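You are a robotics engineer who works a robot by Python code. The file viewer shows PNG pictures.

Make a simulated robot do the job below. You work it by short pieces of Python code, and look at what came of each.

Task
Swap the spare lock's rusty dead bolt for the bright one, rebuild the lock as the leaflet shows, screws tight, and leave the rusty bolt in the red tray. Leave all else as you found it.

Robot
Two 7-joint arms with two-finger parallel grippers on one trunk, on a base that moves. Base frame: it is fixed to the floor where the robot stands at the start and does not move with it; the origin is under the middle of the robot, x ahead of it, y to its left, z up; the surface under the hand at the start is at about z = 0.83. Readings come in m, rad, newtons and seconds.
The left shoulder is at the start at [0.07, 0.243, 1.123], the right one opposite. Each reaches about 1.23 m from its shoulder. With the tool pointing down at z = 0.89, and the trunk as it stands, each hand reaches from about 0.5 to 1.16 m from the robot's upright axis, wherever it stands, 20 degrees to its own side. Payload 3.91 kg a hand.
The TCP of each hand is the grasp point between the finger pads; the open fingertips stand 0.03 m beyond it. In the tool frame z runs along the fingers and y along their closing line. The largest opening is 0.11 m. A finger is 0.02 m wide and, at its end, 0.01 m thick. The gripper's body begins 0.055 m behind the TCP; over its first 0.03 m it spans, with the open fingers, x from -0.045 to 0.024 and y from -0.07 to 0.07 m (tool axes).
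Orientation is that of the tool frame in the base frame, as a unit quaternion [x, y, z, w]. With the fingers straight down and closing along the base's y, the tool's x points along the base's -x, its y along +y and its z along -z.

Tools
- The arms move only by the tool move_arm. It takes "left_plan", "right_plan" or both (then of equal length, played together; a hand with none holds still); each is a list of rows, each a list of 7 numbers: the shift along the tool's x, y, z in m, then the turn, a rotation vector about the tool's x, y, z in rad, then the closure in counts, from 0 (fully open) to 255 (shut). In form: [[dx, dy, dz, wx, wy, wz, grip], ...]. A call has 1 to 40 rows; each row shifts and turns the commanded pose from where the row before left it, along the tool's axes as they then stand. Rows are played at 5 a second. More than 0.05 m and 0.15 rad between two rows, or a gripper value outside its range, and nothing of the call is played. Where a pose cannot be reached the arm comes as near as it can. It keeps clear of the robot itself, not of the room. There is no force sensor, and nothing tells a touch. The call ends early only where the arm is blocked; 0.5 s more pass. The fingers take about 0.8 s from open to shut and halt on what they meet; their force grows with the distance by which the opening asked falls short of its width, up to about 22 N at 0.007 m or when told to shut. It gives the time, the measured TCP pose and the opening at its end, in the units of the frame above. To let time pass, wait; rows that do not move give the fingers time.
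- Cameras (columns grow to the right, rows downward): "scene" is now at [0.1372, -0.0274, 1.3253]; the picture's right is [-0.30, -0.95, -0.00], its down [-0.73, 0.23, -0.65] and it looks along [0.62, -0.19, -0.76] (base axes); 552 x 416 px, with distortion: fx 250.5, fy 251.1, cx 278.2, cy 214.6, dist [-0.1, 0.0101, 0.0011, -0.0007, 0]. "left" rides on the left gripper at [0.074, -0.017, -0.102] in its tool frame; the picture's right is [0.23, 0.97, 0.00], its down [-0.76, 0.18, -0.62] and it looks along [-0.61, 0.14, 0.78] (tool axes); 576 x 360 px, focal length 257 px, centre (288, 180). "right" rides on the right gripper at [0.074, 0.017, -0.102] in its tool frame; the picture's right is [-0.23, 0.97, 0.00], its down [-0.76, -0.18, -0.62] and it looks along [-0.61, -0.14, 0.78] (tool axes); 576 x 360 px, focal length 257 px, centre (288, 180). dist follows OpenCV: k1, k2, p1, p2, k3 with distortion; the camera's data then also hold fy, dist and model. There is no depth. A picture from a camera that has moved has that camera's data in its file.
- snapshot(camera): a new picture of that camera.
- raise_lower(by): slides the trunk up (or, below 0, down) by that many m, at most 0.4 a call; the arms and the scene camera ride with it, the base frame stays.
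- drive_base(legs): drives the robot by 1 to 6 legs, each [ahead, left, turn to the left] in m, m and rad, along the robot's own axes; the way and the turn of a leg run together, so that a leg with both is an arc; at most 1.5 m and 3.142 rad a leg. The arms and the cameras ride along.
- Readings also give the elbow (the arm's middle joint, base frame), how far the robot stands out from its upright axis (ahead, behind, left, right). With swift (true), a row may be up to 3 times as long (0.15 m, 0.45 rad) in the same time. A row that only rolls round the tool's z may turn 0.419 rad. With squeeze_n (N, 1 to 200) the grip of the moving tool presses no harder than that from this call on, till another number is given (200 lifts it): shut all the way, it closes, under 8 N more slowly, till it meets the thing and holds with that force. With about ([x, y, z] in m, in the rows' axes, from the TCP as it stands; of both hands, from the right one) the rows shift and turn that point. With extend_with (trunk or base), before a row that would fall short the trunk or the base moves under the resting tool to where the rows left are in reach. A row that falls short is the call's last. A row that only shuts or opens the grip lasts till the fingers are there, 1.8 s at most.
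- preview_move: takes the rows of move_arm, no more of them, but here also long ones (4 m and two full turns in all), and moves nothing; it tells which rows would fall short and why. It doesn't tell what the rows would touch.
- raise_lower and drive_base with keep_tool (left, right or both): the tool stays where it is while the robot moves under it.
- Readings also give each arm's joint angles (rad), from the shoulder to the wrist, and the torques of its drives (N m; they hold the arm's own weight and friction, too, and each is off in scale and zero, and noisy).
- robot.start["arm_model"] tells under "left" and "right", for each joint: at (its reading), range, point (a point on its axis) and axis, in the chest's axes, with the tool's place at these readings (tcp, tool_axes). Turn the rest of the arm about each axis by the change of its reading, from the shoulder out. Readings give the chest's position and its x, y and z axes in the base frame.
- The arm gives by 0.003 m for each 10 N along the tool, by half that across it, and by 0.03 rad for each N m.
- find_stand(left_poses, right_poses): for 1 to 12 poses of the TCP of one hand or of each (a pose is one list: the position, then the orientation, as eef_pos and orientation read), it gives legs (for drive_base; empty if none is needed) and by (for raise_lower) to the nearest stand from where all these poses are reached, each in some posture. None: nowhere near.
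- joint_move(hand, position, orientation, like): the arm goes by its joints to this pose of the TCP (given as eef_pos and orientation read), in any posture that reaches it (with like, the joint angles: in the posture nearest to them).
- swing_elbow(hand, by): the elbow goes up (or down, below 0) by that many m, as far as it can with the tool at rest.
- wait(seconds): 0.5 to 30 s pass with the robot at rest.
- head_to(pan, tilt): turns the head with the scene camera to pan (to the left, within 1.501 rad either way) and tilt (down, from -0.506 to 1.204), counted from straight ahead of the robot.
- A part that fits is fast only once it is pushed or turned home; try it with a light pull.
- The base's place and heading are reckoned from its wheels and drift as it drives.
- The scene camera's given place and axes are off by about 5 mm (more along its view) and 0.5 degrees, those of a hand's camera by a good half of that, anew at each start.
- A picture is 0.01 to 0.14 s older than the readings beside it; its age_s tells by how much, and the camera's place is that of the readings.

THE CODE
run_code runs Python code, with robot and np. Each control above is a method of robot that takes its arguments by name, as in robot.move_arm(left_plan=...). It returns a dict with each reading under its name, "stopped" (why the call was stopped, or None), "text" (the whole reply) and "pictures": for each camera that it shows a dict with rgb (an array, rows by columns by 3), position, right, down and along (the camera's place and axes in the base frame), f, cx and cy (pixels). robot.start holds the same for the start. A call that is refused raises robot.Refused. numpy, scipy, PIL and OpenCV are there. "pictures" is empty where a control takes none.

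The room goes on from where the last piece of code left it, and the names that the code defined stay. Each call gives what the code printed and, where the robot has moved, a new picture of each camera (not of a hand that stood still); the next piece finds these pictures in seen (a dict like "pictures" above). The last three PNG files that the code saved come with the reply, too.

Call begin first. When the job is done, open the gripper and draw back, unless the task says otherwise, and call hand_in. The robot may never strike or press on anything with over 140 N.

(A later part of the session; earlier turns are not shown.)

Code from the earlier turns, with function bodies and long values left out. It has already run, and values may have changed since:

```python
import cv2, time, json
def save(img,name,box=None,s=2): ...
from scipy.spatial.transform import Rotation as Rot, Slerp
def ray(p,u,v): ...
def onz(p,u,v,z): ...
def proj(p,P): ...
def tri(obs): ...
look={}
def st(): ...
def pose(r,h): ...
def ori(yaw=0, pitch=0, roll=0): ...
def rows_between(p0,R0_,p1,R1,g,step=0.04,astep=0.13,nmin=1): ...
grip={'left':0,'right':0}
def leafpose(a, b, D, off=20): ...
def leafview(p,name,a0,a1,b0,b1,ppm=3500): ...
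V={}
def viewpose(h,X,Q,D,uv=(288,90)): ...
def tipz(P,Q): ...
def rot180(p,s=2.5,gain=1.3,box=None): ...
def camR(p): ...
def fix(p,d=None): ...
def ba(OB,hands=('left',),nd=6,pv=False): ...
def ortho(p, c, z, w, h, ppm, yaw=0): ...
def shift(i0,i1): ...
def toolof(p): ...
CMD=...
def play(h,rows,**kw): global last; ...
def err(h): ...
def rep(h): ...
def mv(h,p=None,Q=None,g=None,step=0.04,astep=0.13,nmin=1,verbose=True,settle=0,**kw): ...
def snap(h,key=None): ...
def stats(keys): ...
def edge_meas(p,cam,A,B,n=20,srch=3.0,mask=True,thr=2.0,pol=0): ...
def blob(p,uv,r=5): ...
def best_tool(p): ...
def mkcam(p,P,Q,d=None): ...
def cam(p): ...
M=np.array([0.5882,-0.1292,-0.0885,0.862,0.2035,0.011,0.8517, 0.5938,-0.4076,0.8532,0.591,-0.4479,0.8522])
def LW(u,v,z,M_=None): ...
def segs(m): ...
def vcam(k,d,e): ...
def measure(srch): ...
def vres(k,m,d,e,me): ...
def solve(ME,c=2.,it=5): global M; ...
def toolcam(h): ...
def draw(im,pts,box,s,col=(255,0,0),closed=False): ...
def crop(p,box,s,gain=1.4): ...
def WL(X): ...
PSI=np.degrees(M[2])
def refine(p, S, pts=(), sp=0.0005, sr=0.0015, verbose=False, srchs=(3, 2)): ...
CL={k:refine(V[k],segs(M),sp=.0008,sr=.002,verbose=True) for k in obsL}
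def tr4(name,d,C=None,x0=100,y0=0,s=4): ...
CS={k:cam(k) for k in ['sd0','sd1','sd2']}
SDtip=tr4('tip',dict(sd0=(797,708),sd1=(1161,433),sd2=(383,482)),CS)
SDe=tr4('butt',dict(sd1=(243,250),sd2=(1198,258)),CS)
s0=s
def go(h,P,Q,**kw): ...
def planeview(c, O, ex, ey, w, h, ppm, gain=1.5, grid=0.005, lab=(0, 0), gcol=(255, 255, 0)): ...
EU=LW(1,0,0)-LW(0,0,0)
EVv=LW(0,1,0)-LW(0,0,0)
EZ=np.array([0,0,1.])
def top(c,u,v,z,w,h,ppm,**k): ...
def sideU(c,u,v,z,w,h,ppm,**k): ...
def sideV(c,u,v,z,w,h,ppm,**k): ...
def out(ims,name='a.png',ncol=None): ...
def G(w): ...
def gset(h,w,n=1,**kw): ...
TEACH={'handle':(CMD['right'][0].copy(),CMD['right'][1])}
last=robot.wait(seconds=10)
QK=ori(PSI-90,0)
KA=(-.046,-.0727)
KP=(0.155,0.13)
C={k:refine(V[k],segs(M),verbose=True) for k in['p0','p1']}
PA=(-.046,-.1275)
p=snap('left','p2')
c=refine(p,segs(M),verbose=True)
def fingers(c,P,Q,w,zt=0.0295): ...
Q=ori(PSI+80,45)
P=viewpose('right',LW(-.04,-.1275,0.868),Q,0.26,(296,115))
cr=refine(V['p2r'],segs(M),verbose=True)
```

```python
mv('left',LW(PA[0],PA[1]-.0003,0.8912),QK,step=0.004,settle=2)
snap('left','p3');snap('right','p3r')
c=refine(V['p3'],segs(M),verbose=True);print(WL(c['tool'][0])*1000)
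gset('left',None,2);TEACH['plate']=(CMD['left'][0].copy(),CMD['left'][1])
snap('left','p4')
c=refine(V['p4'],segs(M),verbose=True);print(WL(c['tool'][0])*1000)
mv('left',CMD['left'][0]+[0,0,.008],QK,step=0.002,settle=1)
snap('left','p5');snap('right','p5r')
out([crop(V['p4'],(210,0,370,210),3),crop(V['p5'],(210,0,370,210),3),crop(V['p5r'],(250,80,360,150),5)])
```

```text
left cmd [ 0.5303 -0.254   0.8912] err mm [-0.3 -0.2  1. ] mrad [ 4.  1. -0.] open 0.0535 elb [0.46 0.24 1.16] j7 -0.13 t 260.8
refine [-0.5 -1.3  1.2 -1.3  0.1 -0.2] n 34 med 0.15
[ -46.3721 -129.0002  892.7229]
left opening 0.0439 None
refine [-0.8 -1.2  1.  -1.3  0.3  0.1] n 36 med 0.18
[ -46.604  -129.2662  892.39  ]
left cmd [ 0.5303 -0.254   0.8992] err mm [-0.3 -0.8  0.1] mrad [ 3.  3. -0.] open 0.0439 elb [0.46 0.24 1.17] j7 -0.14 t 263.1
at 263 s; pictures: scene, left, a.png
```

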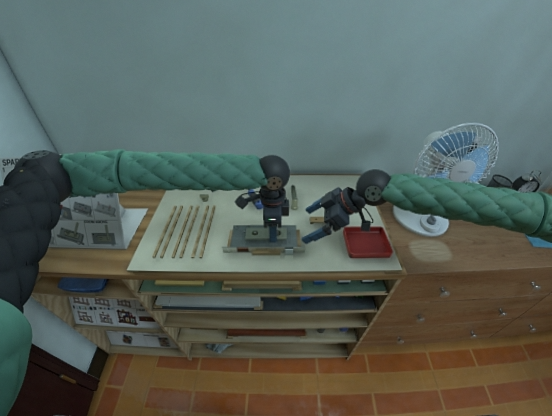

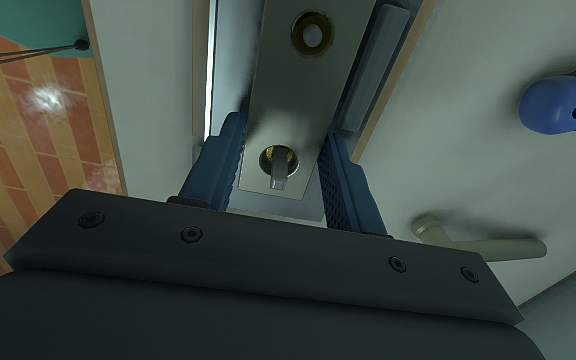

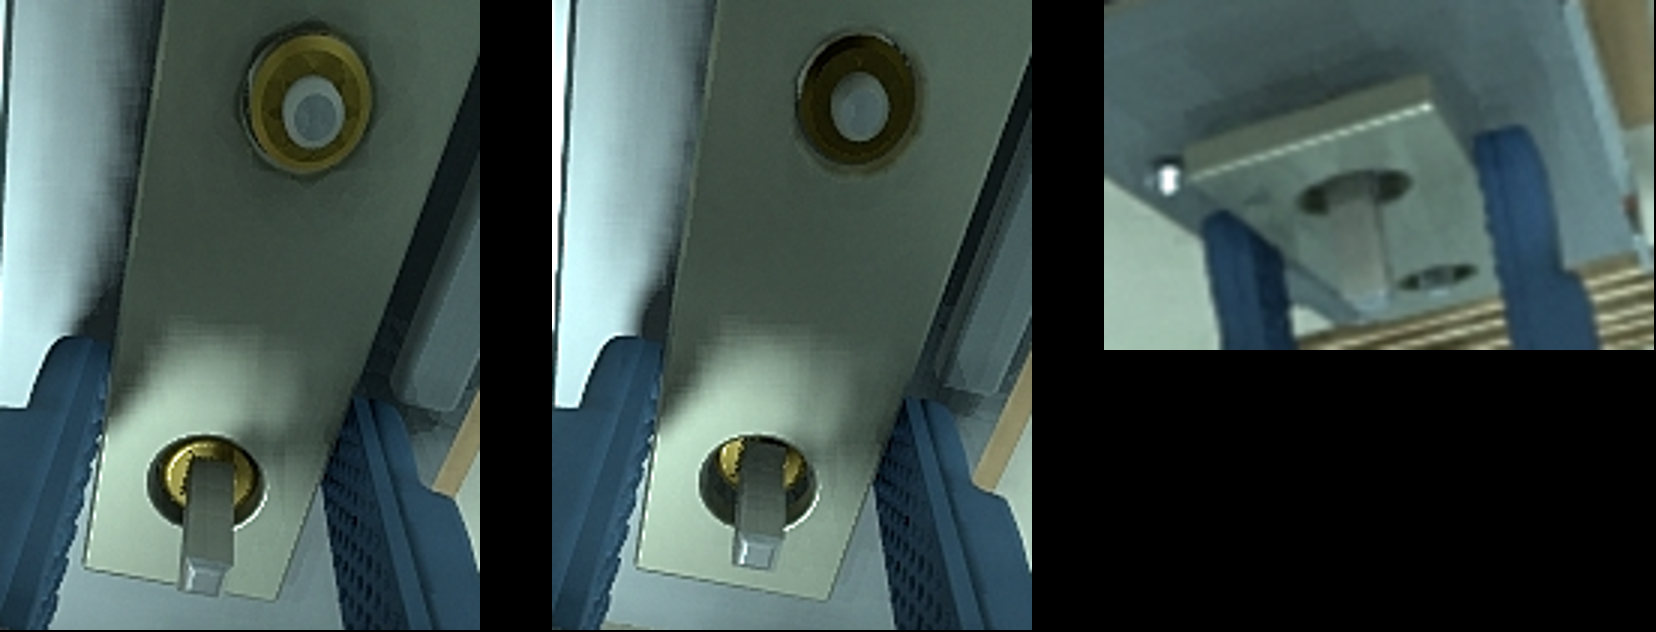

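```python
mv('left',CMD['left'][0]+[0,0,.05],QK,step=0.005)
PP=(0.088,0.127)
go('left',LW(*PP,0.95),QK)
go('left',LW(*PP,0.883),QK,step=0.02,settle=1);snap('left','p6')
go('left',LW(*PP,0.8765),QK,step=0.002,settle=1);snap('left','p7')
gset('left',0.054,2);snap('left','p8');TEACH['plate_park']=(CMD['left'][0].copy(),CMD['left'][1])
mv('left',LW(*PP,0.95),QK,step=0.02)
out([crop(V[k],(210,0,370,210),3) for k in['p6','p7','p8']])
```

```text
left cmd [ 0.5303 -0.254   0.9492] err mm [-0.6  0.5  1.2] mrad [ 3.  3. -0.] open 0.0439 elb [0.46 0.24 1.19] j7 -0.13 t 265.5
left cmd [ 0.687  -0.0125  0.95  ] err mm [-1.5 -0.6  2. ] mrad [ 3.  3. -0.] open 0.0439 elb [0.38 0.39 1.2 ] j7 -0.67 t 268.0
left cmd [ 0.687  -0.0125  0.883 ] err mm [-0.  -1.6  0.6] mrad [ 3.  3. -0.] open 0.0439 elb [0.38 0.38 1.17] j7 -0.67 t 269.5
left cmd [ 0.687  -0.0125  0.8765] err mm [ 0.5 -0.1 -0.2] mrad [ 3.  3. -0.] open 0.0439 elb [0.38 0.38 1.17] j7 -0.67 t 270.5
left opening 0.0537 None
left cmd [ 0.687  -0.0125  0.95  ] err mm [ 0.3 -2.1  1.4] mrad [ 1.  1. -0.] open 0.0537 elb [0.38 0.38 1.2 ] j7 -0.67 t 272.8
at 273 s; pictures: scene, left, a.png
```

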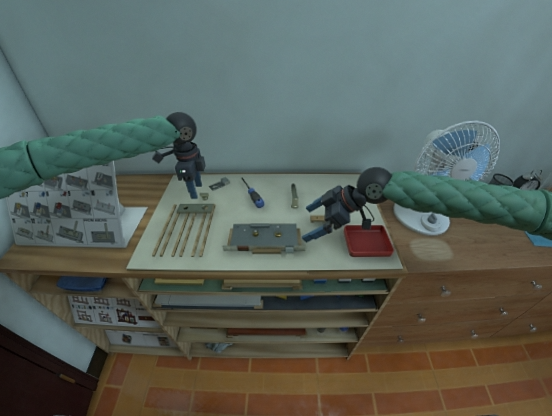

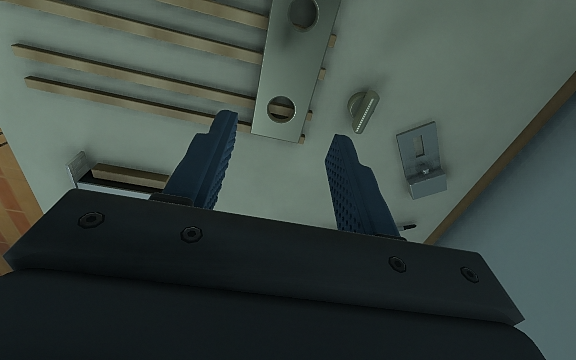

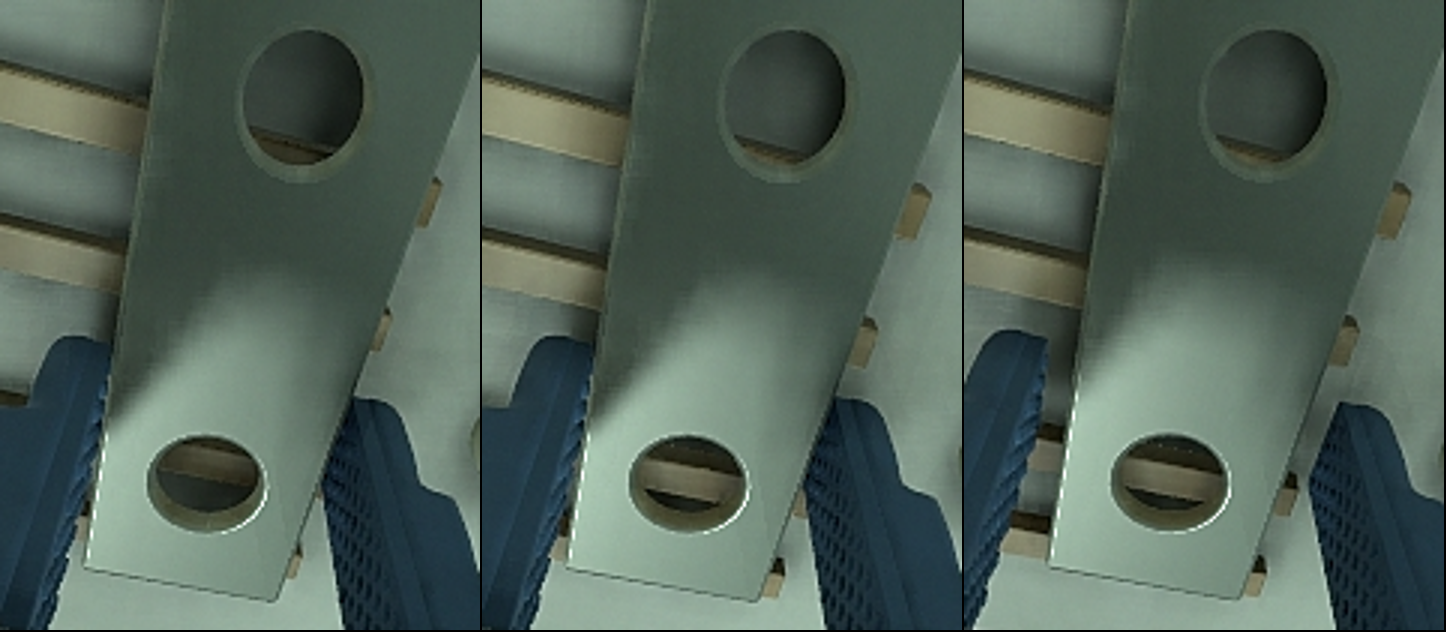

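```python
sa=(SDtip-SDe);SL=np.linalg.norm(sa);sa/=SL
sb=np.cross(EZ,sa);sb/=np.linalg.norm(sb)
ims=[]
for k in['sd1','sd2']:
    c=CS[k];w=c['position']-(SDe+sa*.05);w-=sa*(w@sa);w/=np.linalg.norm(w);ey=np.cross(w,sa)
    ims.append(planeview(c,SDe+sa*0.104,sa,ey,0.22,0.05,6800,lab=(0.104,0,1)))
c=cam('h4l');w=c['position']-(SDe+sa*.05);w-=sa*(w@sa);w/=np.linalg.norm(w);ey=np.cross(w,sa)
ims.append(planeview(c,SDe+sa*0.104,sa,ey,0.22,0.05,6800,lab=(0.104,0,1)))
out(ims,ncol=1)
print(np.degrees(np.arctan2(sa[1],sa[0])),np.degrees(np.arcsin(sa[2])))
```

```text
20.142473975177918 -4.384221850954384
at 273 s; pictures: a.png
```

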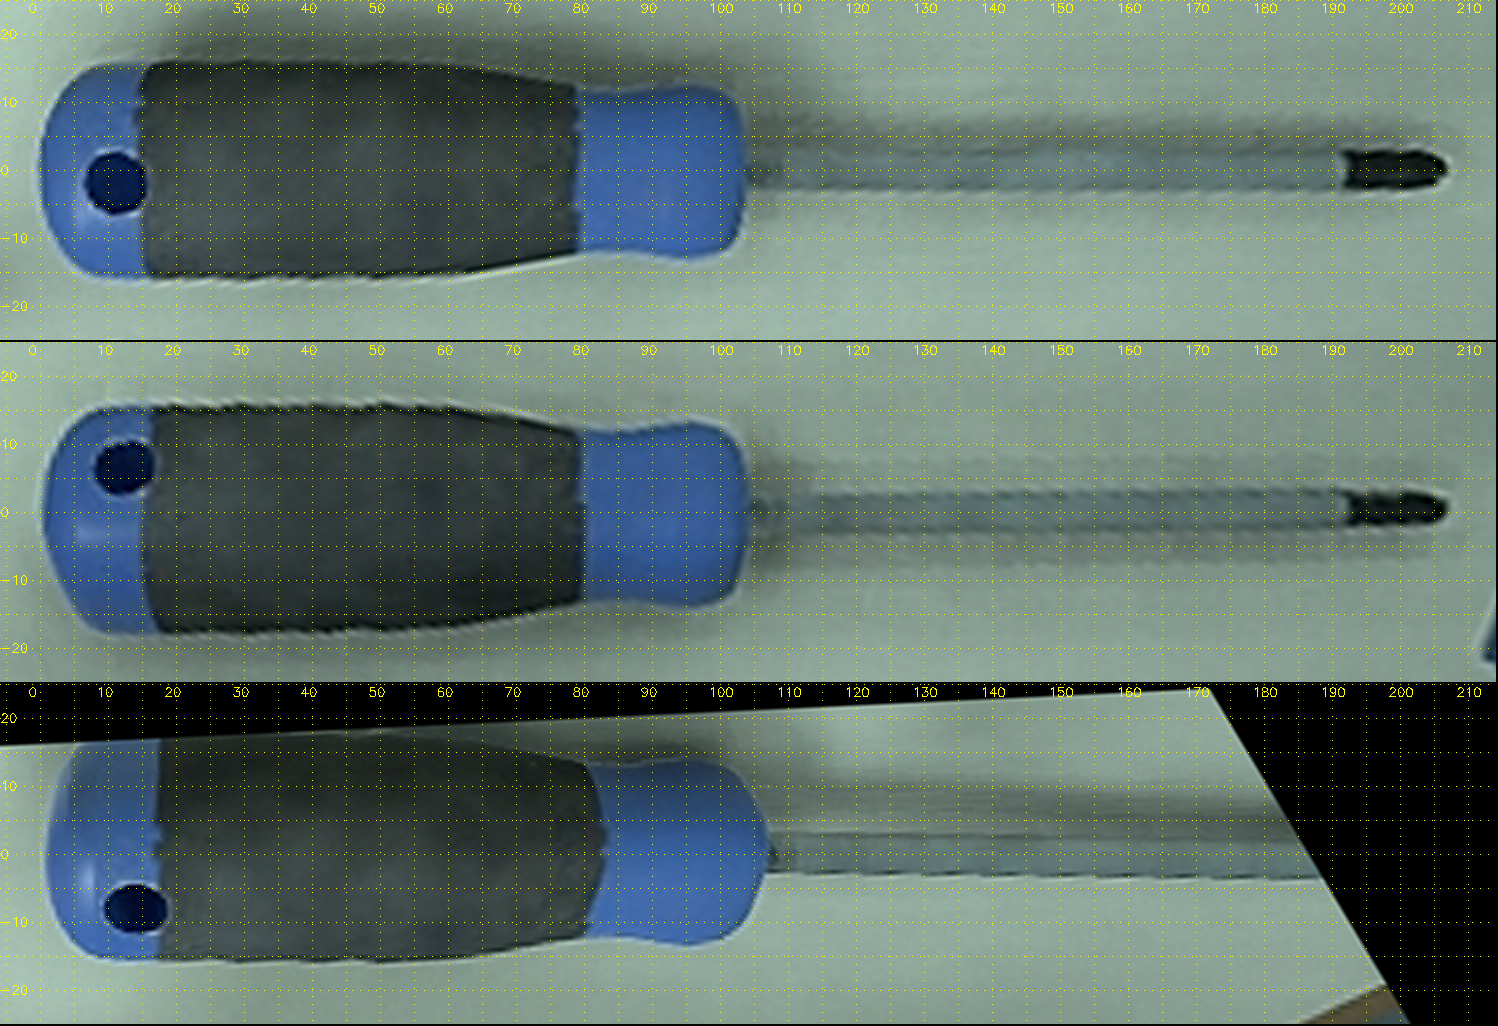

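```python
go('left',LW(0.0,0.16,1.03),ori(PSI-45,0),g=G(0.055))
zt=-EZ-sa*(-EZ@sa);zt/=np.linalg.norm(zt)
QS=Rot.from_matrix(np.stack([sa,np.cross(zt,sa),zt],1))
SG=SDe+sa*0.086;PS=SG-zt*0.0195
print(PS,tipz(PS,QS))
go('right',LW(-.02,-.24,1.0),ori(PSI+100,20))
go('right',LW(.1,-.13,1.0),ori(160,0))
go('right',PS-zt*0.09,QS,g=G(0.05))
go('right',PS-zt*0.04,QS,settle=2)
p=snap('right','sd3');c=cam(p)
w=c['position']-SG;w-=sa*(w@sa);w/=np.linalg.norm(w)
out([planeview(c,SDe+sa*0.104,sa,np.cross(w,sa),0.22,0.06,6800,lab=(0.104,0,1))])
```

```text
left cmd [0.6024 0.0284 1.03  ] err mm [-1.  -1.1 -0.1] mrad [ 2.  4. -1.] open 0.0549 elb [0.32 0.45 1.23] j7 0.18 t 275.2
[ 0.7535 -0.1923  0.8717] 0.8410025328566234
right cmd [ 0.5459 -0.3681  1.    ] err mm [ 0.1  0.4 -0.1] mrad [-0. -1. -1.] open 0.1098 elb [ 0.28 -0.86  1.21] j7 -0.60 t 276.7
right cmd [ 0.6755 -0.2695  1.    ] err mm [ 0.1  0.9 -0.1] mrad [-0.  0. -1.] open 0.1098 elb [ 0.4  -0.69  1.24] j7 -1.70 t 279.2
right cmd [ 0.76   -0.19    0.9614] err mm [ 1.5  3.  -1.5] mrad [-5. -0. -3.] open 0.0501 elb [ 0.45 -0.57  1.22] j7 -2.53 t 281.4
right cmd [ 0.7564 -0.1913  0.9116] err mm [-0.6  0.9  0.1] mrad [-5.  2.  3.] open 0.0501 elb [ 0.45 -0.57  1.19] j7 -2.54 t 282.5
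at 282 s; pictures: scene, right, left, a.png
```

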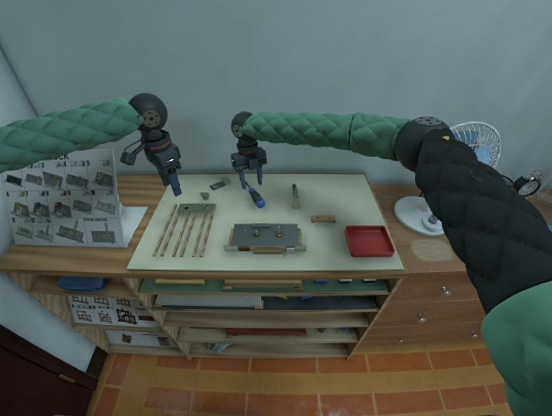

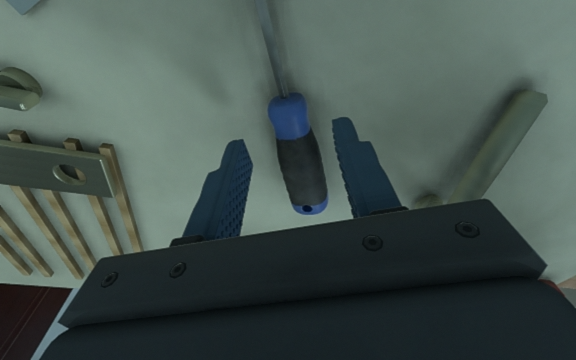

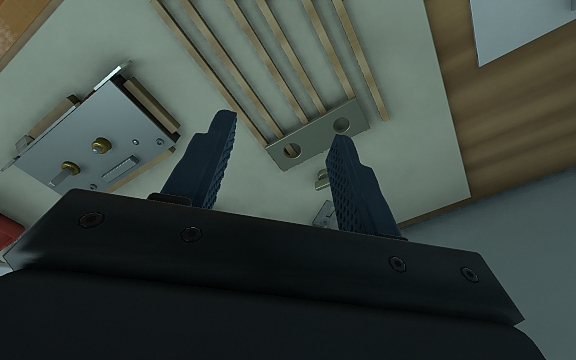

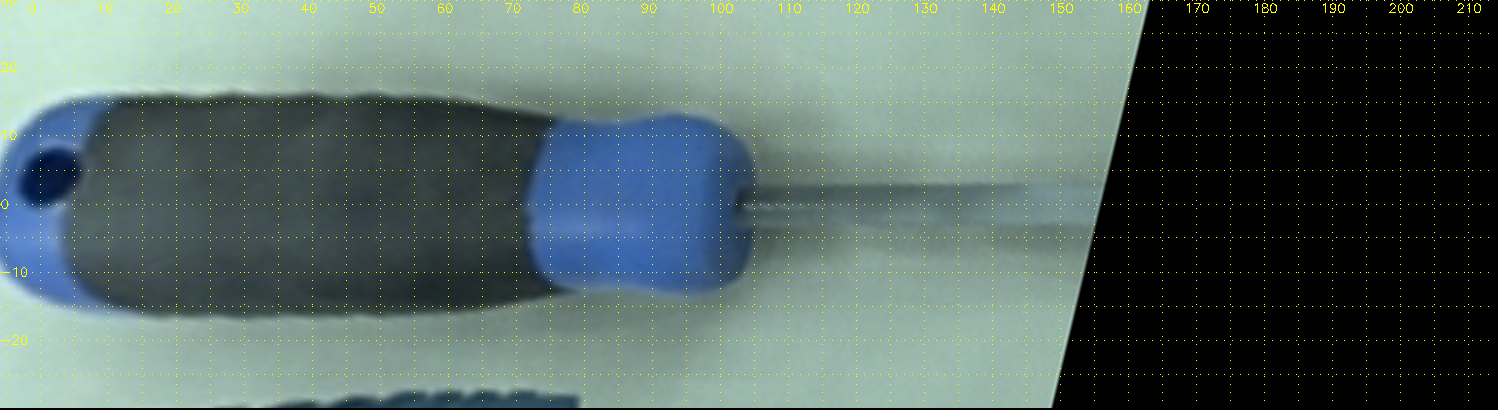

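```python
go('right',PS,QS,step=0.008,settle=2);snap('right','sd4')
gset('right',None,2);snap('right','sd5');TEACH['sd']=(CMD['right'][0].copy(),CMD['right'][1])
mv('right',PS+[0,0,0.02],QS,step=0.005,settle=1);snap('right','sd6')
mv('right',PS+[0,0,0.13],QS,step=0.02,settle=1);snap('right','sd7')
out([crop(V[k],(220,0,380,230),2.4) for k in['sd4','sd5','sd6','sd7']])
```

```text
right cmd [ 0.7535 -0.1923  0.8717] err mm [-0.6 -0.4  0.3] mrad [-5.  2.  3.] open 0.0501 elb [ 0.45 -0.57  1.17] j7 -2.54 t 284.1
right opening 0.0265 None
right cmd [ 0.7535 -0.1923  0.8917] err mm [ 0.1 -0.5  0.5] mrad [3. 3. 2.] open 0.0265 elb [ 0.44 -0.57  1.18] j7 -2.54 t 286.0
right cmd [ 0.7535 -0.1923  1.0017] err mm [0.3 0.6 2.1] mrad [1. 5. 2.] open 0.0265 elb [ 0.45 -0.58  1.24] j7 -2.52 t 287.5
at 288 s; pictures: scene, right, a.png
```

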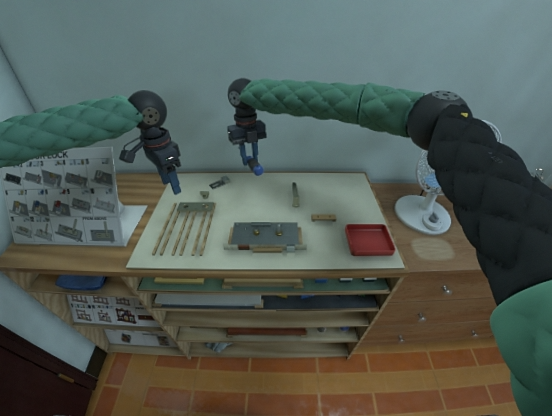

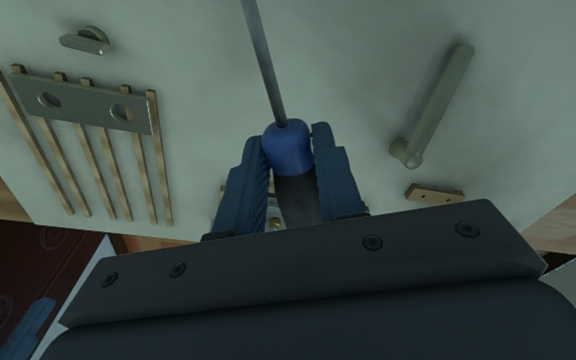

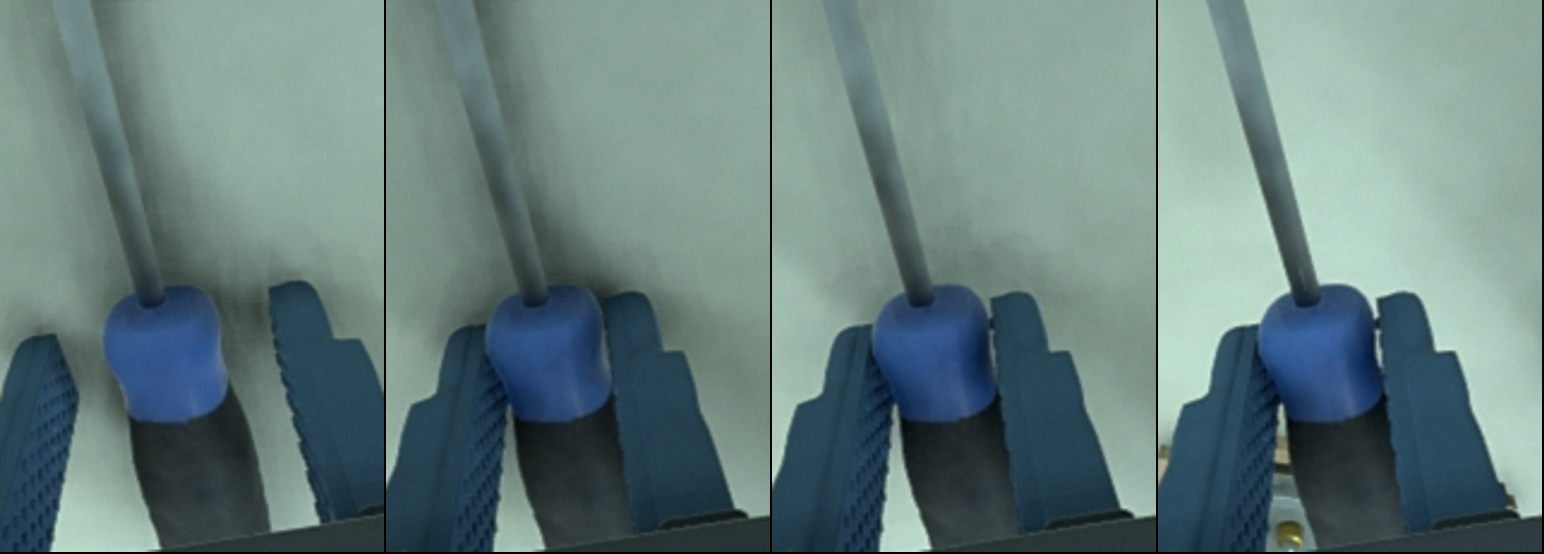

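```python
print('fan top',tri([(look[-1.2],226,121),(s0,465,124)]),tri([(look[-0.3],497,127),(s0,465,124)]))
print('fan hub',tri([(look[-1.2],222,152),(s0,460,163)]))
go('left',LW(-0.02,0.12,1.1),ori(PSI,0),g=G(0.06))
QR=ori(PSI+90,90);AX=LW(0.0,-0.08,0)
PR=np.array([AX[0],AX[1],1.05])-QR.apply([0,0,0.0195])
go('right',LW(0.08,-.1,1.06),ori(150,20))
go('right',LW(0.03,-.1,1.06),ori(105,55))
go('right',PR,QR,settle=2)
print(last['right_joint angles'])
```

```text
fan top (array([ 0.4556, -0.6488,  1.2303]), [np.float64(0.00619694133265838), np.float64(0.0061969413326580436)]) (array([ 0.5521, -0.7374,  1.1984]), [np.float64(0.00395055539464937), np.float64(0.0039505553946495905)])
fan hub (array([ 0.5537, -0.7783,  1.0873]), [np.float64(0.009313808918447042), np.float64(0.009313808918446954)])
left cmd [ 0.5788 -0.0096  1.1   ] err mm [-0.7 -0.7  0. ] mrad [-2. -2. -0.] open 0.0599 elb [0.33 0.43 1.29] j7 1.06 t 290.0
right cmd [ 0.6583 -0.2378  1.06  ] err mm [-0.5 -1.2  0.1] mrad [-3. -1. -6.] open 0.0265 elb [ 0.41 -0.68  1.25] j7 -1.59 t 292.0
right cmd [ 0.6085 -0.2333  1.06  ] err mm [ 0.6 -0.5  0.5] mrad [-2.  5.  5.] open 0.0265 elb [ 0.34 -0.79  1.16] j7 -1.05 t 294.1
right cmd [ 0.5787 -0.23    1.05  ] err mm [ 0.4 -1.7  0.4] mrad [ 0.  8. -2.] open 0.0265 elb [ 0.25 -0.82  0.99] j7 -1.25 t 295.7
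[0.991, 0.723, -1.154, 1.934, 2.461, -0.504, -1.25]
at 296 s; pictures: scene, right, left
```

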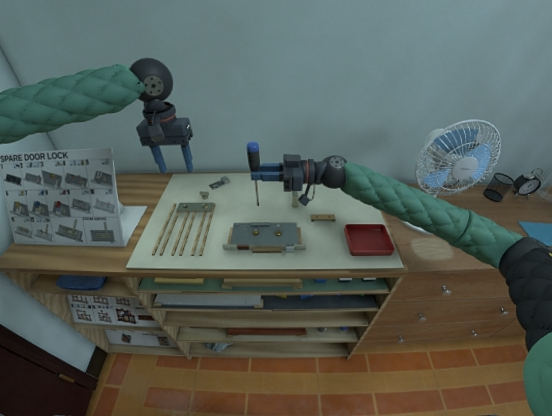

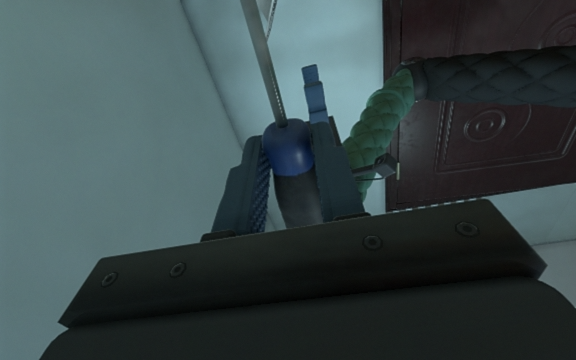

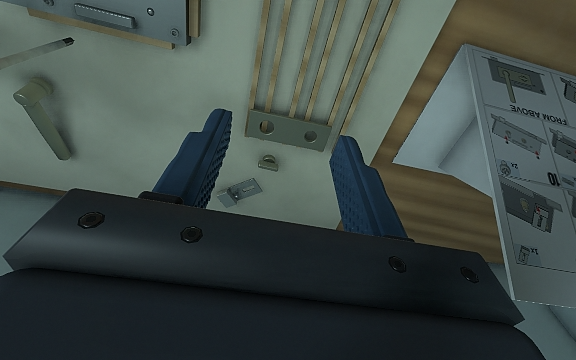

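```python
TEACH['handover_r']=(CMD['right'][0].copy(),CMD['right'][1])
go('left',LW(0,0.06,1.18),ori(PSI-90,0))
go('left',LW(0,0.0,1.18),ori(PSI-90,0),settle=1);snap('left','ho0')
go('left',LW(-0.08,-0.08,1.18),ori(PSI,0),settle=1);snap('left','ho1')
out([sideU(cam('ho0'),0,-.08,1.035,.06,.23,5000),sideV(cam('ho1'),0,-.08,1.035,.06,.23,5000)])
```

```text
left cmd [ 0.5933 -0.0712  1.18  ] err mm [-1.7 -2.3  0.4] mrad [-1.  1. -0.] open 0.0599 elb [0.37 0.38 1.31] j7 -0.45 t 299.4
left cmd [ 0.5878 -0.1309  1.18  ] err mm [-0.8 -1.3  0. ] mrad [-1.  1. -0.] open 0.0599 elb [0.4  0.34 1.32] j7 -0.37 t 300.5
left cmd [ 0.5008 -0.2033  1.18  ] err mm [-2.  -1.3  2.1] mrad [ 0.  4. -6.] open 0.0599 elb [0.41 0.29 1.37] j7 1.40 t 304.4
at 304 s; pictures: scene, right, left, a.png
```

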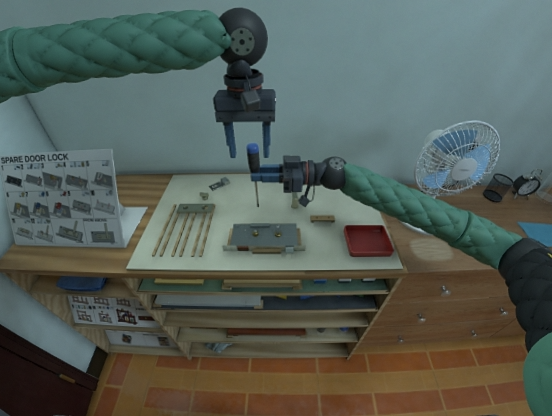

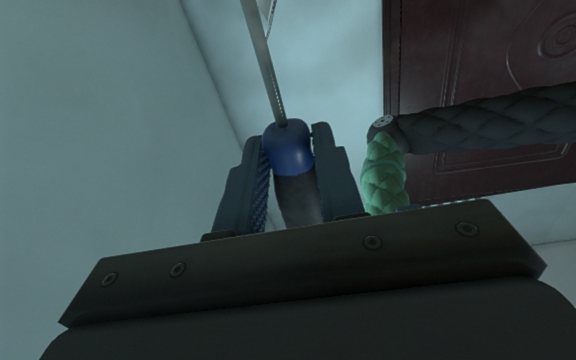

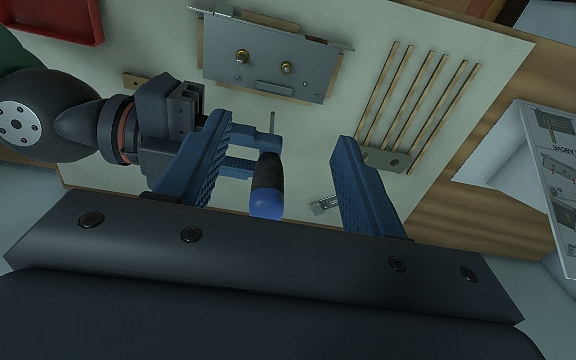

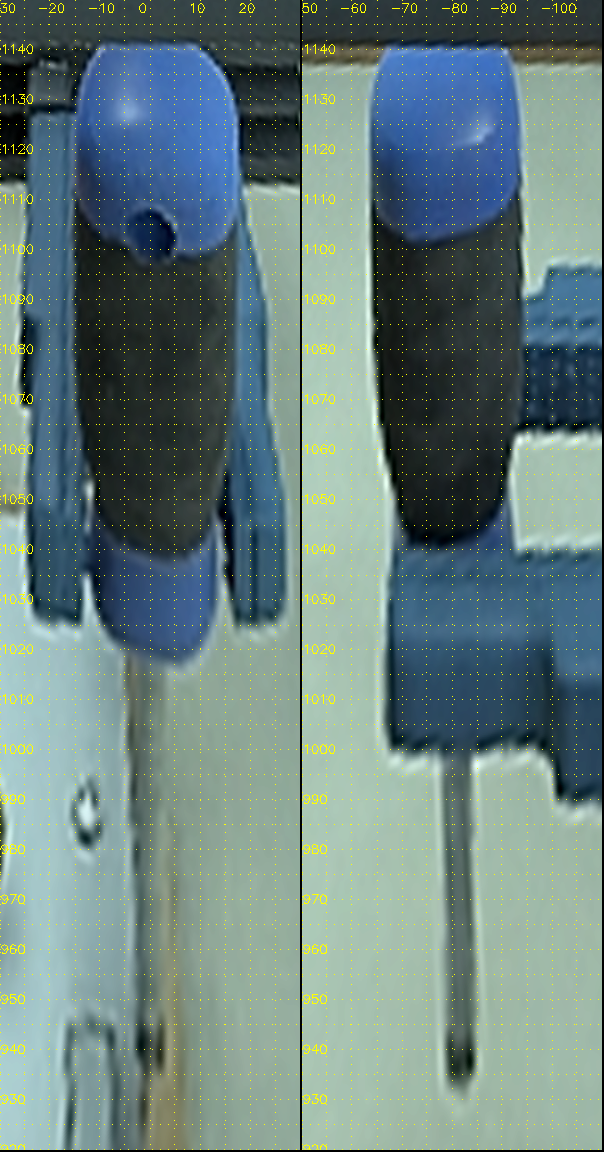

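```python
QL0=ori(PSI,0)*Rot.from_rotvec([0,0,0])
Pl=LW(0.0015,-0.0793,1.104)
go('left',Pl+[0,0,0.075],QL0)
go('left',Pl,QL0,step=0.012,settle=2);snap('left','ho2')
gset('left',None,2);snap('left','ho3');TEACH['handover_l']=(CMD['left'][0].copy(),CMD['left'][1])
out([crop(V[k],(200,40,380,230),4) for k in['ho2','ho3']])
```

```text
left cmd [ 0.582 -0.21   1.179] err mm [-1.1 -0.1  0.2] mrad [ 0.  6. -6.] open 0.0599 elb [0.43 0.27 1.36] j7 1.26 t 305.5
left cmd [ 0.582 -0.21   1.104] err mm [-0.9 -0.6  1.3] mrad [ 0.  4. -6.] open 0.0599 elb [0.44 0.27 1.32] j7 1.28 t 307.3
left opening 0.029 None
at 308 s; pictures: scene, right, left, a.png
```

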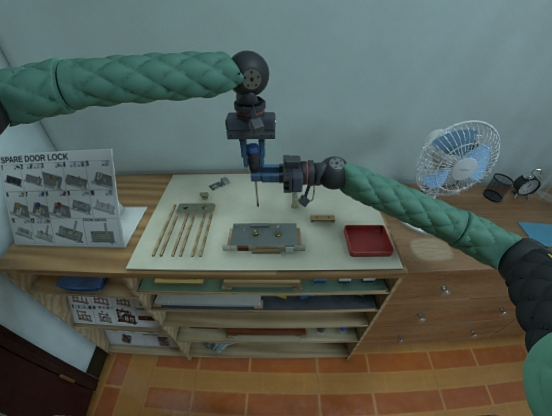

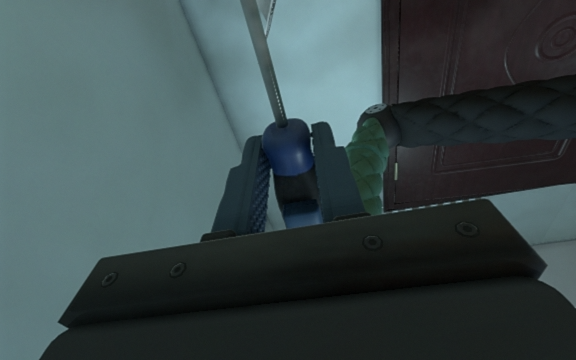

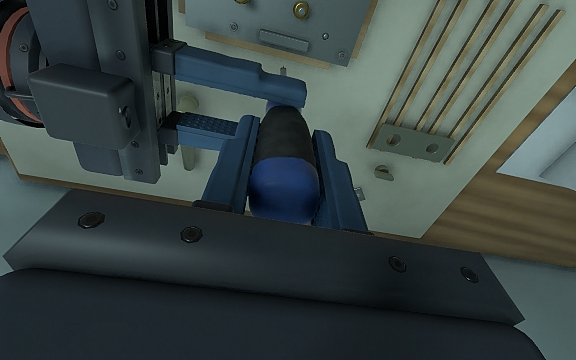

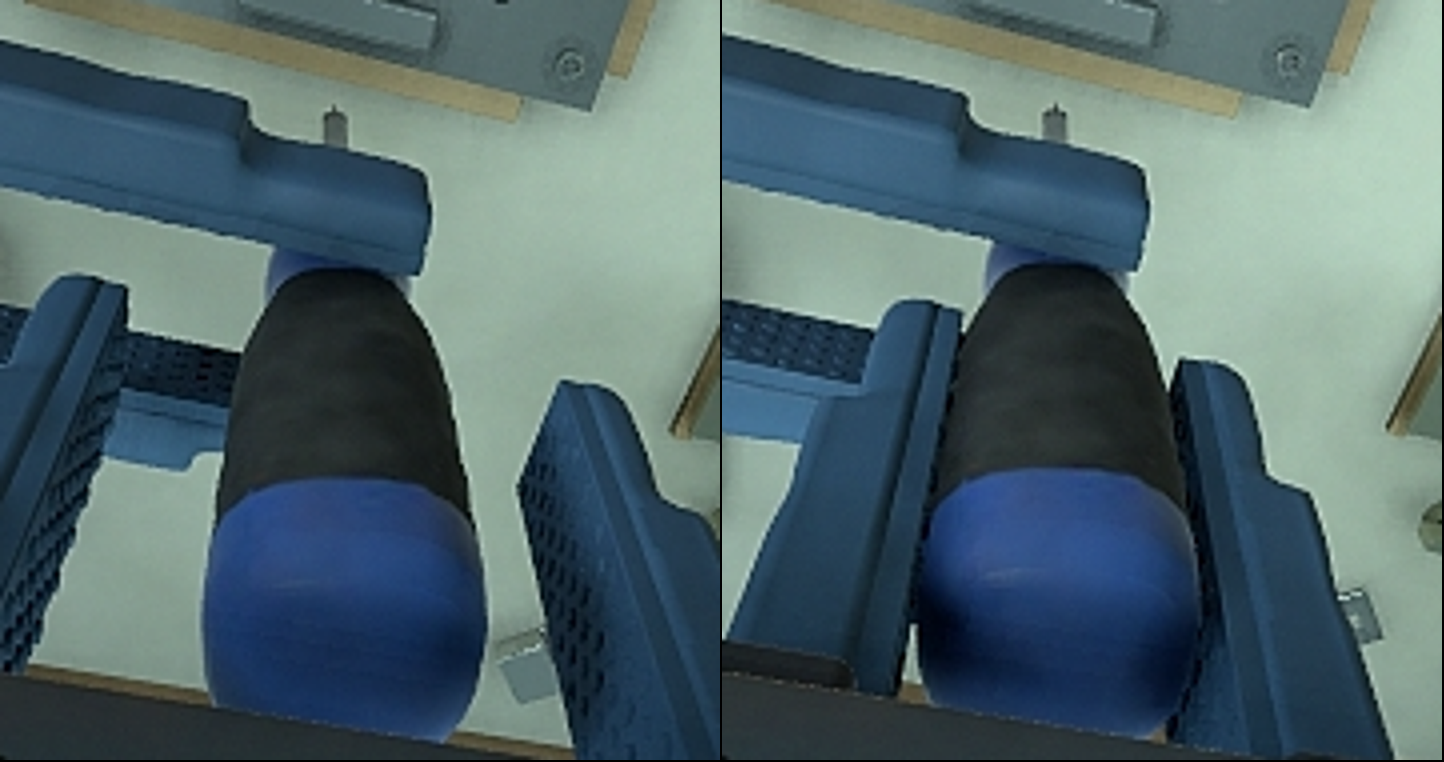

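```python
gset('right',0.06,2);snap('left','ho4')
mv('right',CMD['right'][0]+QR.apply([0,0,-0.08]),QR,step=0.02)
gset('right',0.11,1)
tipw=CMD['left'][0]+QL0.apply([0,0,0.175])
Q=ori(PSI+90,60);P=viewpose('right',tipw,Q,0.2,(296,150));print(WL(P),tipz(P,Q),WL(tipw))
go('right',P,Q,settle=1)
ims=[]
for i,yaw in enumerate([0,-90,-180,-90,0,90]):
    mv('left',Pl,ori(PSI+yaw,0),astep=0.3,settle=2)
    snap('right','t%dr'%i);snap('left','t%dl'%i)
    c=cam('t%dr'%i);w=WL(tipw)
    ims.append(sideU(c,w[0],w[1],w[2]+.012,.024,.04,10000,gain=1.8))
out(ims)
```

```text
right opening 0.0593 None
right cmd [ 0.5714 -0.3097  1.05  ] err mm [-1.5 -2.1 -0.4] mrad [1. 1. 1.] open 0.0593 elb [ 0.2  -0.85  0.98] j7 -1.27 t 311.3
right opening 0.1101 None
[ 0.0004 -0.1522  0.9354] 0.9117057025249343 [ 0.0015 -0.0793  0.929 ]
right cmd [ 0.5743 -0.2825  0.9354] err mm [ 0.9 -2.1  0.7] mrad [4. 1. 1.] open 0.1101 elb [ 0.26 -0.85  1.08] j7 -0.85 t 313.9
left cmd [ 0.582 -0.21   1.104] err mm [-1.4 -0.6  0.9] mrad [ 2. -2.  2.] open 0.0290 elb [0.44 0.27 1.33] j7 1.29 t 314.5
left cmd [ 0.582 -0.21   1.104] err mm [-0.5 -2.9  1.2] mrad [ 0.  3. -3.] open 0.0290 elb [0.44 0.28 1.3 ] j7 -0.28 t 316.2
left cmd [ 0.582 -0.21   1.104] err mm [-0.4 -3.1  1.3] mrad [ 2.  2. -4.] open 0.0290 elb [0.45 0.28 1.28] j7 -1.84 t 317.9
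left cmd [ 0.582 -0.21   1.104] err mm [-0.2 -2.4  1. ] mrad [ 2.  4. -0.] open 0.0290 elb [0.44 0.27 1.3 ] j7 -0.27 t 319.7
left cmd [ 0.582 -0.21   1.104] err mm [-3.  -0.3  2.1] mrad [ 2. -2. -2.] open 0.0290 elb [0.44 0.28 1.33] j7 1.29 t 321.5
left cmd [ 0.582 -0.21   1.104] err mm [-2.5 -0.7  1.9] mrad [3. 3. 2.] open 0.0290 elb [0.43 0.27 1.36] j7 2.85 t 323.4
at 323 s; pictures: scene, right, left, a.png
```

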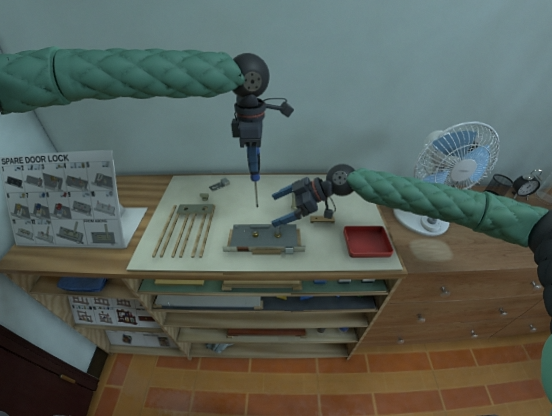

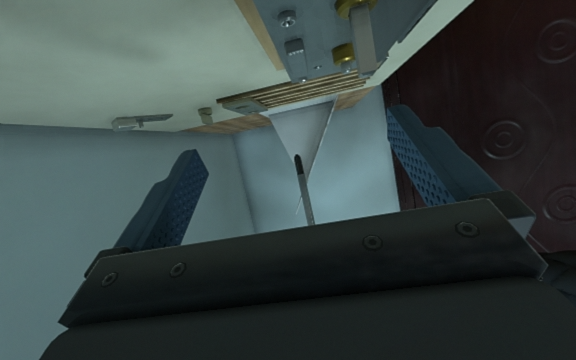

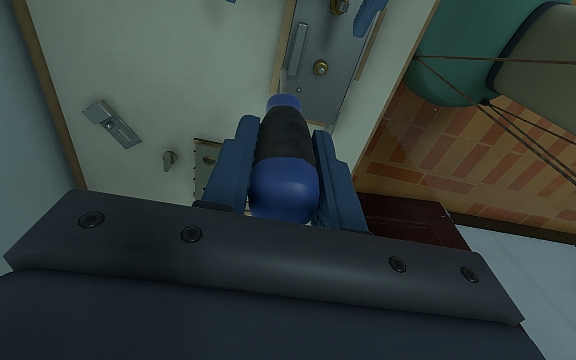

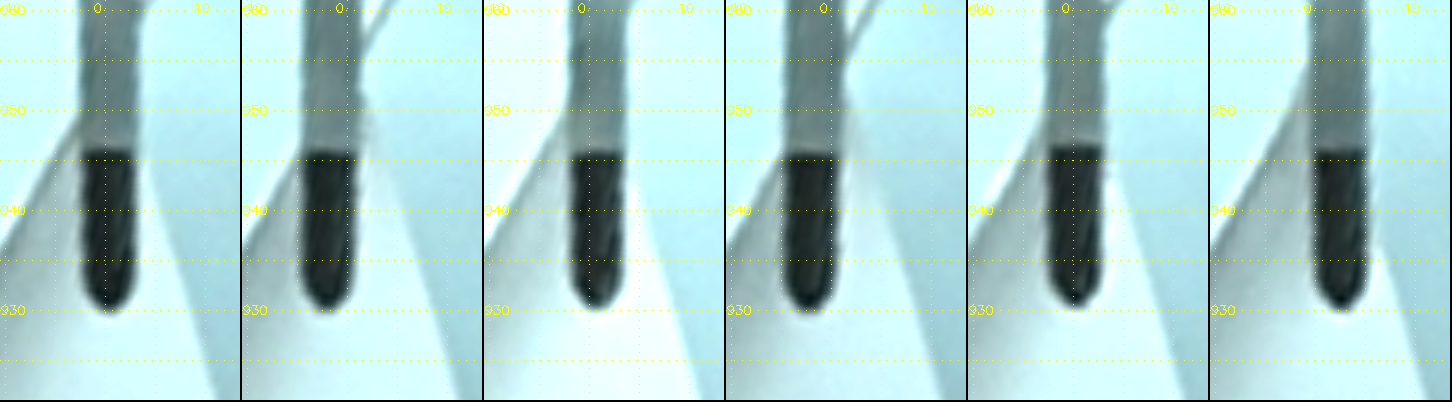

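```python
ims=[]
for (u,v) in[(-.012,-.012),(-.012,-.145)]:
    for c in [C['p1'],CL['l5'],refine(V['k0l'],segs(M)),CL['l1'],C['p0']]:
        ims.append(top(c,u,v,.8640,.016,.016,18000,gain=2,grid=.002))
out(ims,ncol=5)
c=refine(V['s0'],segs(M))
out([sideU(c,-.012,-.012,.863,.02,.016,25000,gain=2,grid=.002),crop(V['ho4'],(270,50,300,90),12)],'b.png')
```

```text
at 323 s; pictures: a.png, b.png
```

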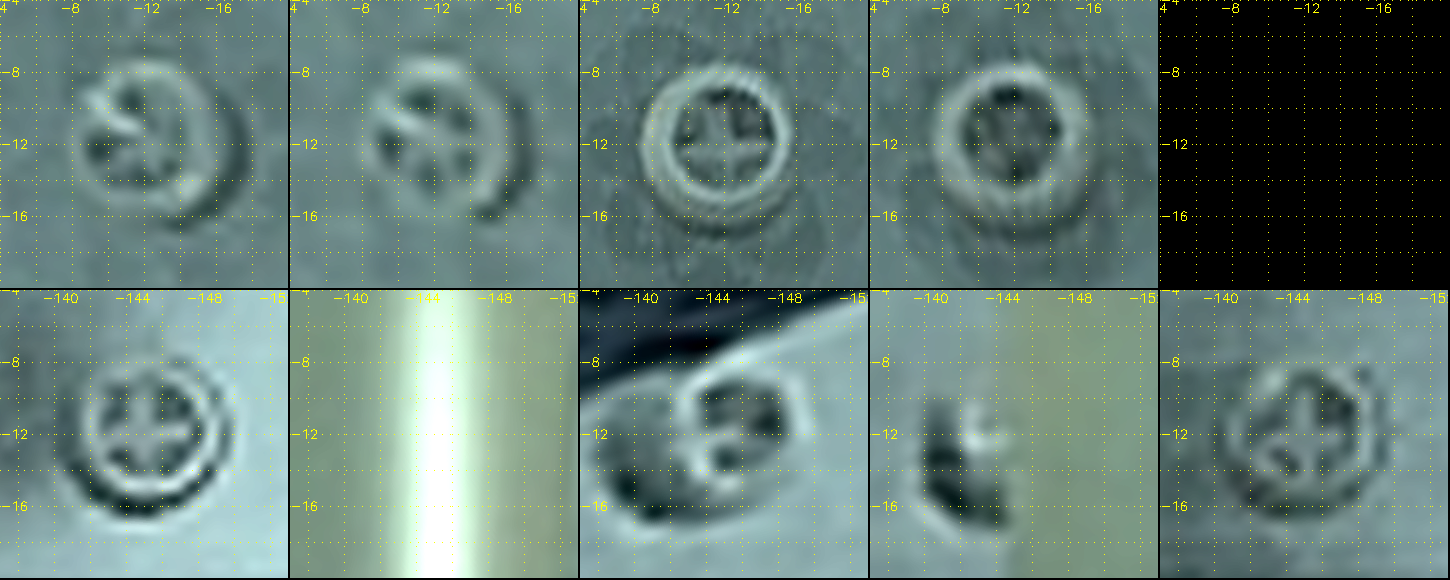

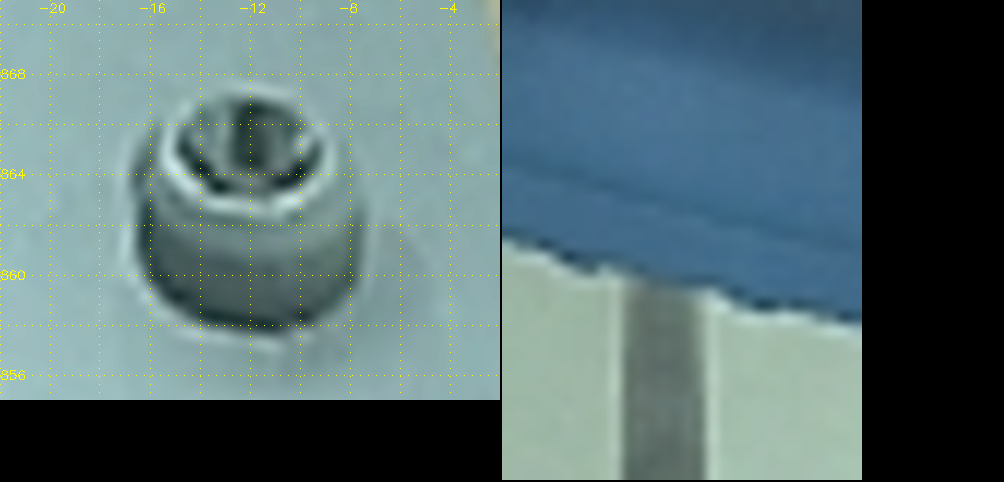

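```python
TIP=np.array([0.0003,-0.0023,0.174]);AXT=TIP/np.linalg.norm(TIP)
def sdQ(yaw):
    a=np.cross(AXT,[0,0,1]);Rfix=Rot.from_rotvec(a/np.linalg.norm(a)*np.arcsin(np.linalg.norm(a)))
    return ori(PSI+yaw,0)*Rfix
SD={'yaw':90.}
def sdmove(X,yaw=None,step=0.03,dyaw=8.,settle=0,verbose=True,nmin=1):
    # move the tip to X, turning about the screwdriver's axis
    P0,Q0=CMD['left'];X0=P0+Q0.apply(TIP);y0=SD['yaw'];yaw=y0 if yaw is None else yaw
    X=X0 if X is None else np.array(X,float)
    n=max(nmin,int(np.ceil(np.linalg.norm(X-X0)/step-1e-9)),int(np.ceil(abs(yaw-y0)/dyaw-1e-9)))
    rows=[];P,Q=P0,Q0
    for i in range(1,n+1):
        Qn=sdQ(y0+(yaw-y0)*i/n);Pn=X0+(X-X0)*i/n-Qn.apply(TIP)
        rows.append([float(x) for x in np.r_[Q.inv().apply(Pn-P),(Q.inv()*Qn).as_rotvec(),grip['left']]]);P,Q=Pn,Qn
    play('left',rows+[[0,0,0,0,0,0,grip['left']]]*settle);SD['yaw']=yaw
    if verbose:rep('left')
print(sdQ(0).apply(AXT))
S1=(-.012,-.012);S2=(-.012,-.1447)
def observe(u,v,z=0.866,yaw=100,pitch=50,D=0.2,uv=(296,125)):
    Q=ori(PSI+yaw,pitch);P=viewpose('right',LW(u,v,z),Q,D,uv);print('obs',WL(P),tipz(P,Q));return P,Q
P,Q=observe(*S2)
go('right',P+[0,0,.03],Q);go('right',P,Q,settle=1)
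sdmove(LW(*S2,0.93),0)
sdmove(LW(*S2,0.868),0,step=0.012,settle=2)
def look2(u,v,z=0.866,key=None,ppm=20000,w=.022,h=.022,ref=True,gain=2):
    pr=snap('right',key and key+'r');pl=snap('left',key and key+'l')
    cr=refine(pr,segs(M)) if ref else cam(pr);cl=refine(pl,segs(M)) if ref else cam(pl)
    ims=[]
    for c in(cr,cl):
        d=LW(u,v,z)-c['position'];d[2]=0;d/=np.linalg.norm(d);ex=np.cross(d,EZ)
        im=planeview(c,LW(u,v,z),ex,EZ,w,h,ppm,lab=(0,z,1),gain=gain,grid=.002)
        cv2.putText(im,'right=(u%.2f v%.2f)'%(ex@EU,ex@EVv),(40,im.shape[0]-6),0,.5,(255,255,255));ims.append(im)
    return ims
out(look2(*S2,0.869,'e0',ppm=30000))
```

```text
[ 0.  0. -1.]
obs [ 0.0022 -0.2106  0.9032] 0.8762104612551523
right cmd [ 0.5707 -0.3409  0.9332] err mm [-0.2 -1.   1.6] mrad [1. 2. 1.] open 0.1101 elb [ 0.25 -0.86  1.11] j7 -0.99 t 324.4
right cmd [ 0.5707 -0.3409  0.9032] err mm [-0.8 -0.9  1.2] mrad [1. 1. 2.] open 0.1101 elb [ 0.25 -0.86  1.1 ] j7 -1.03 t 325.2
left cmd [ 0.5626 -0.2739  1.104 ] err mm [-1.8 -0.3  1.7] mrad [ 1. -4. -4.] open 0.0289 elb [0.46 0.22 1.34] j7 1.38 t 328.6
left cmd [ 0.5626 -0.2739  1.042 ] err mm [-1.4 -0.3  0.2] mrad [ 1. -2. -2.] open 0.0289 elb [0.47 0.22 1.3 ] j7 1.39 t 330.3
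at 330 s; pictures: scene, right, left, a.png
```

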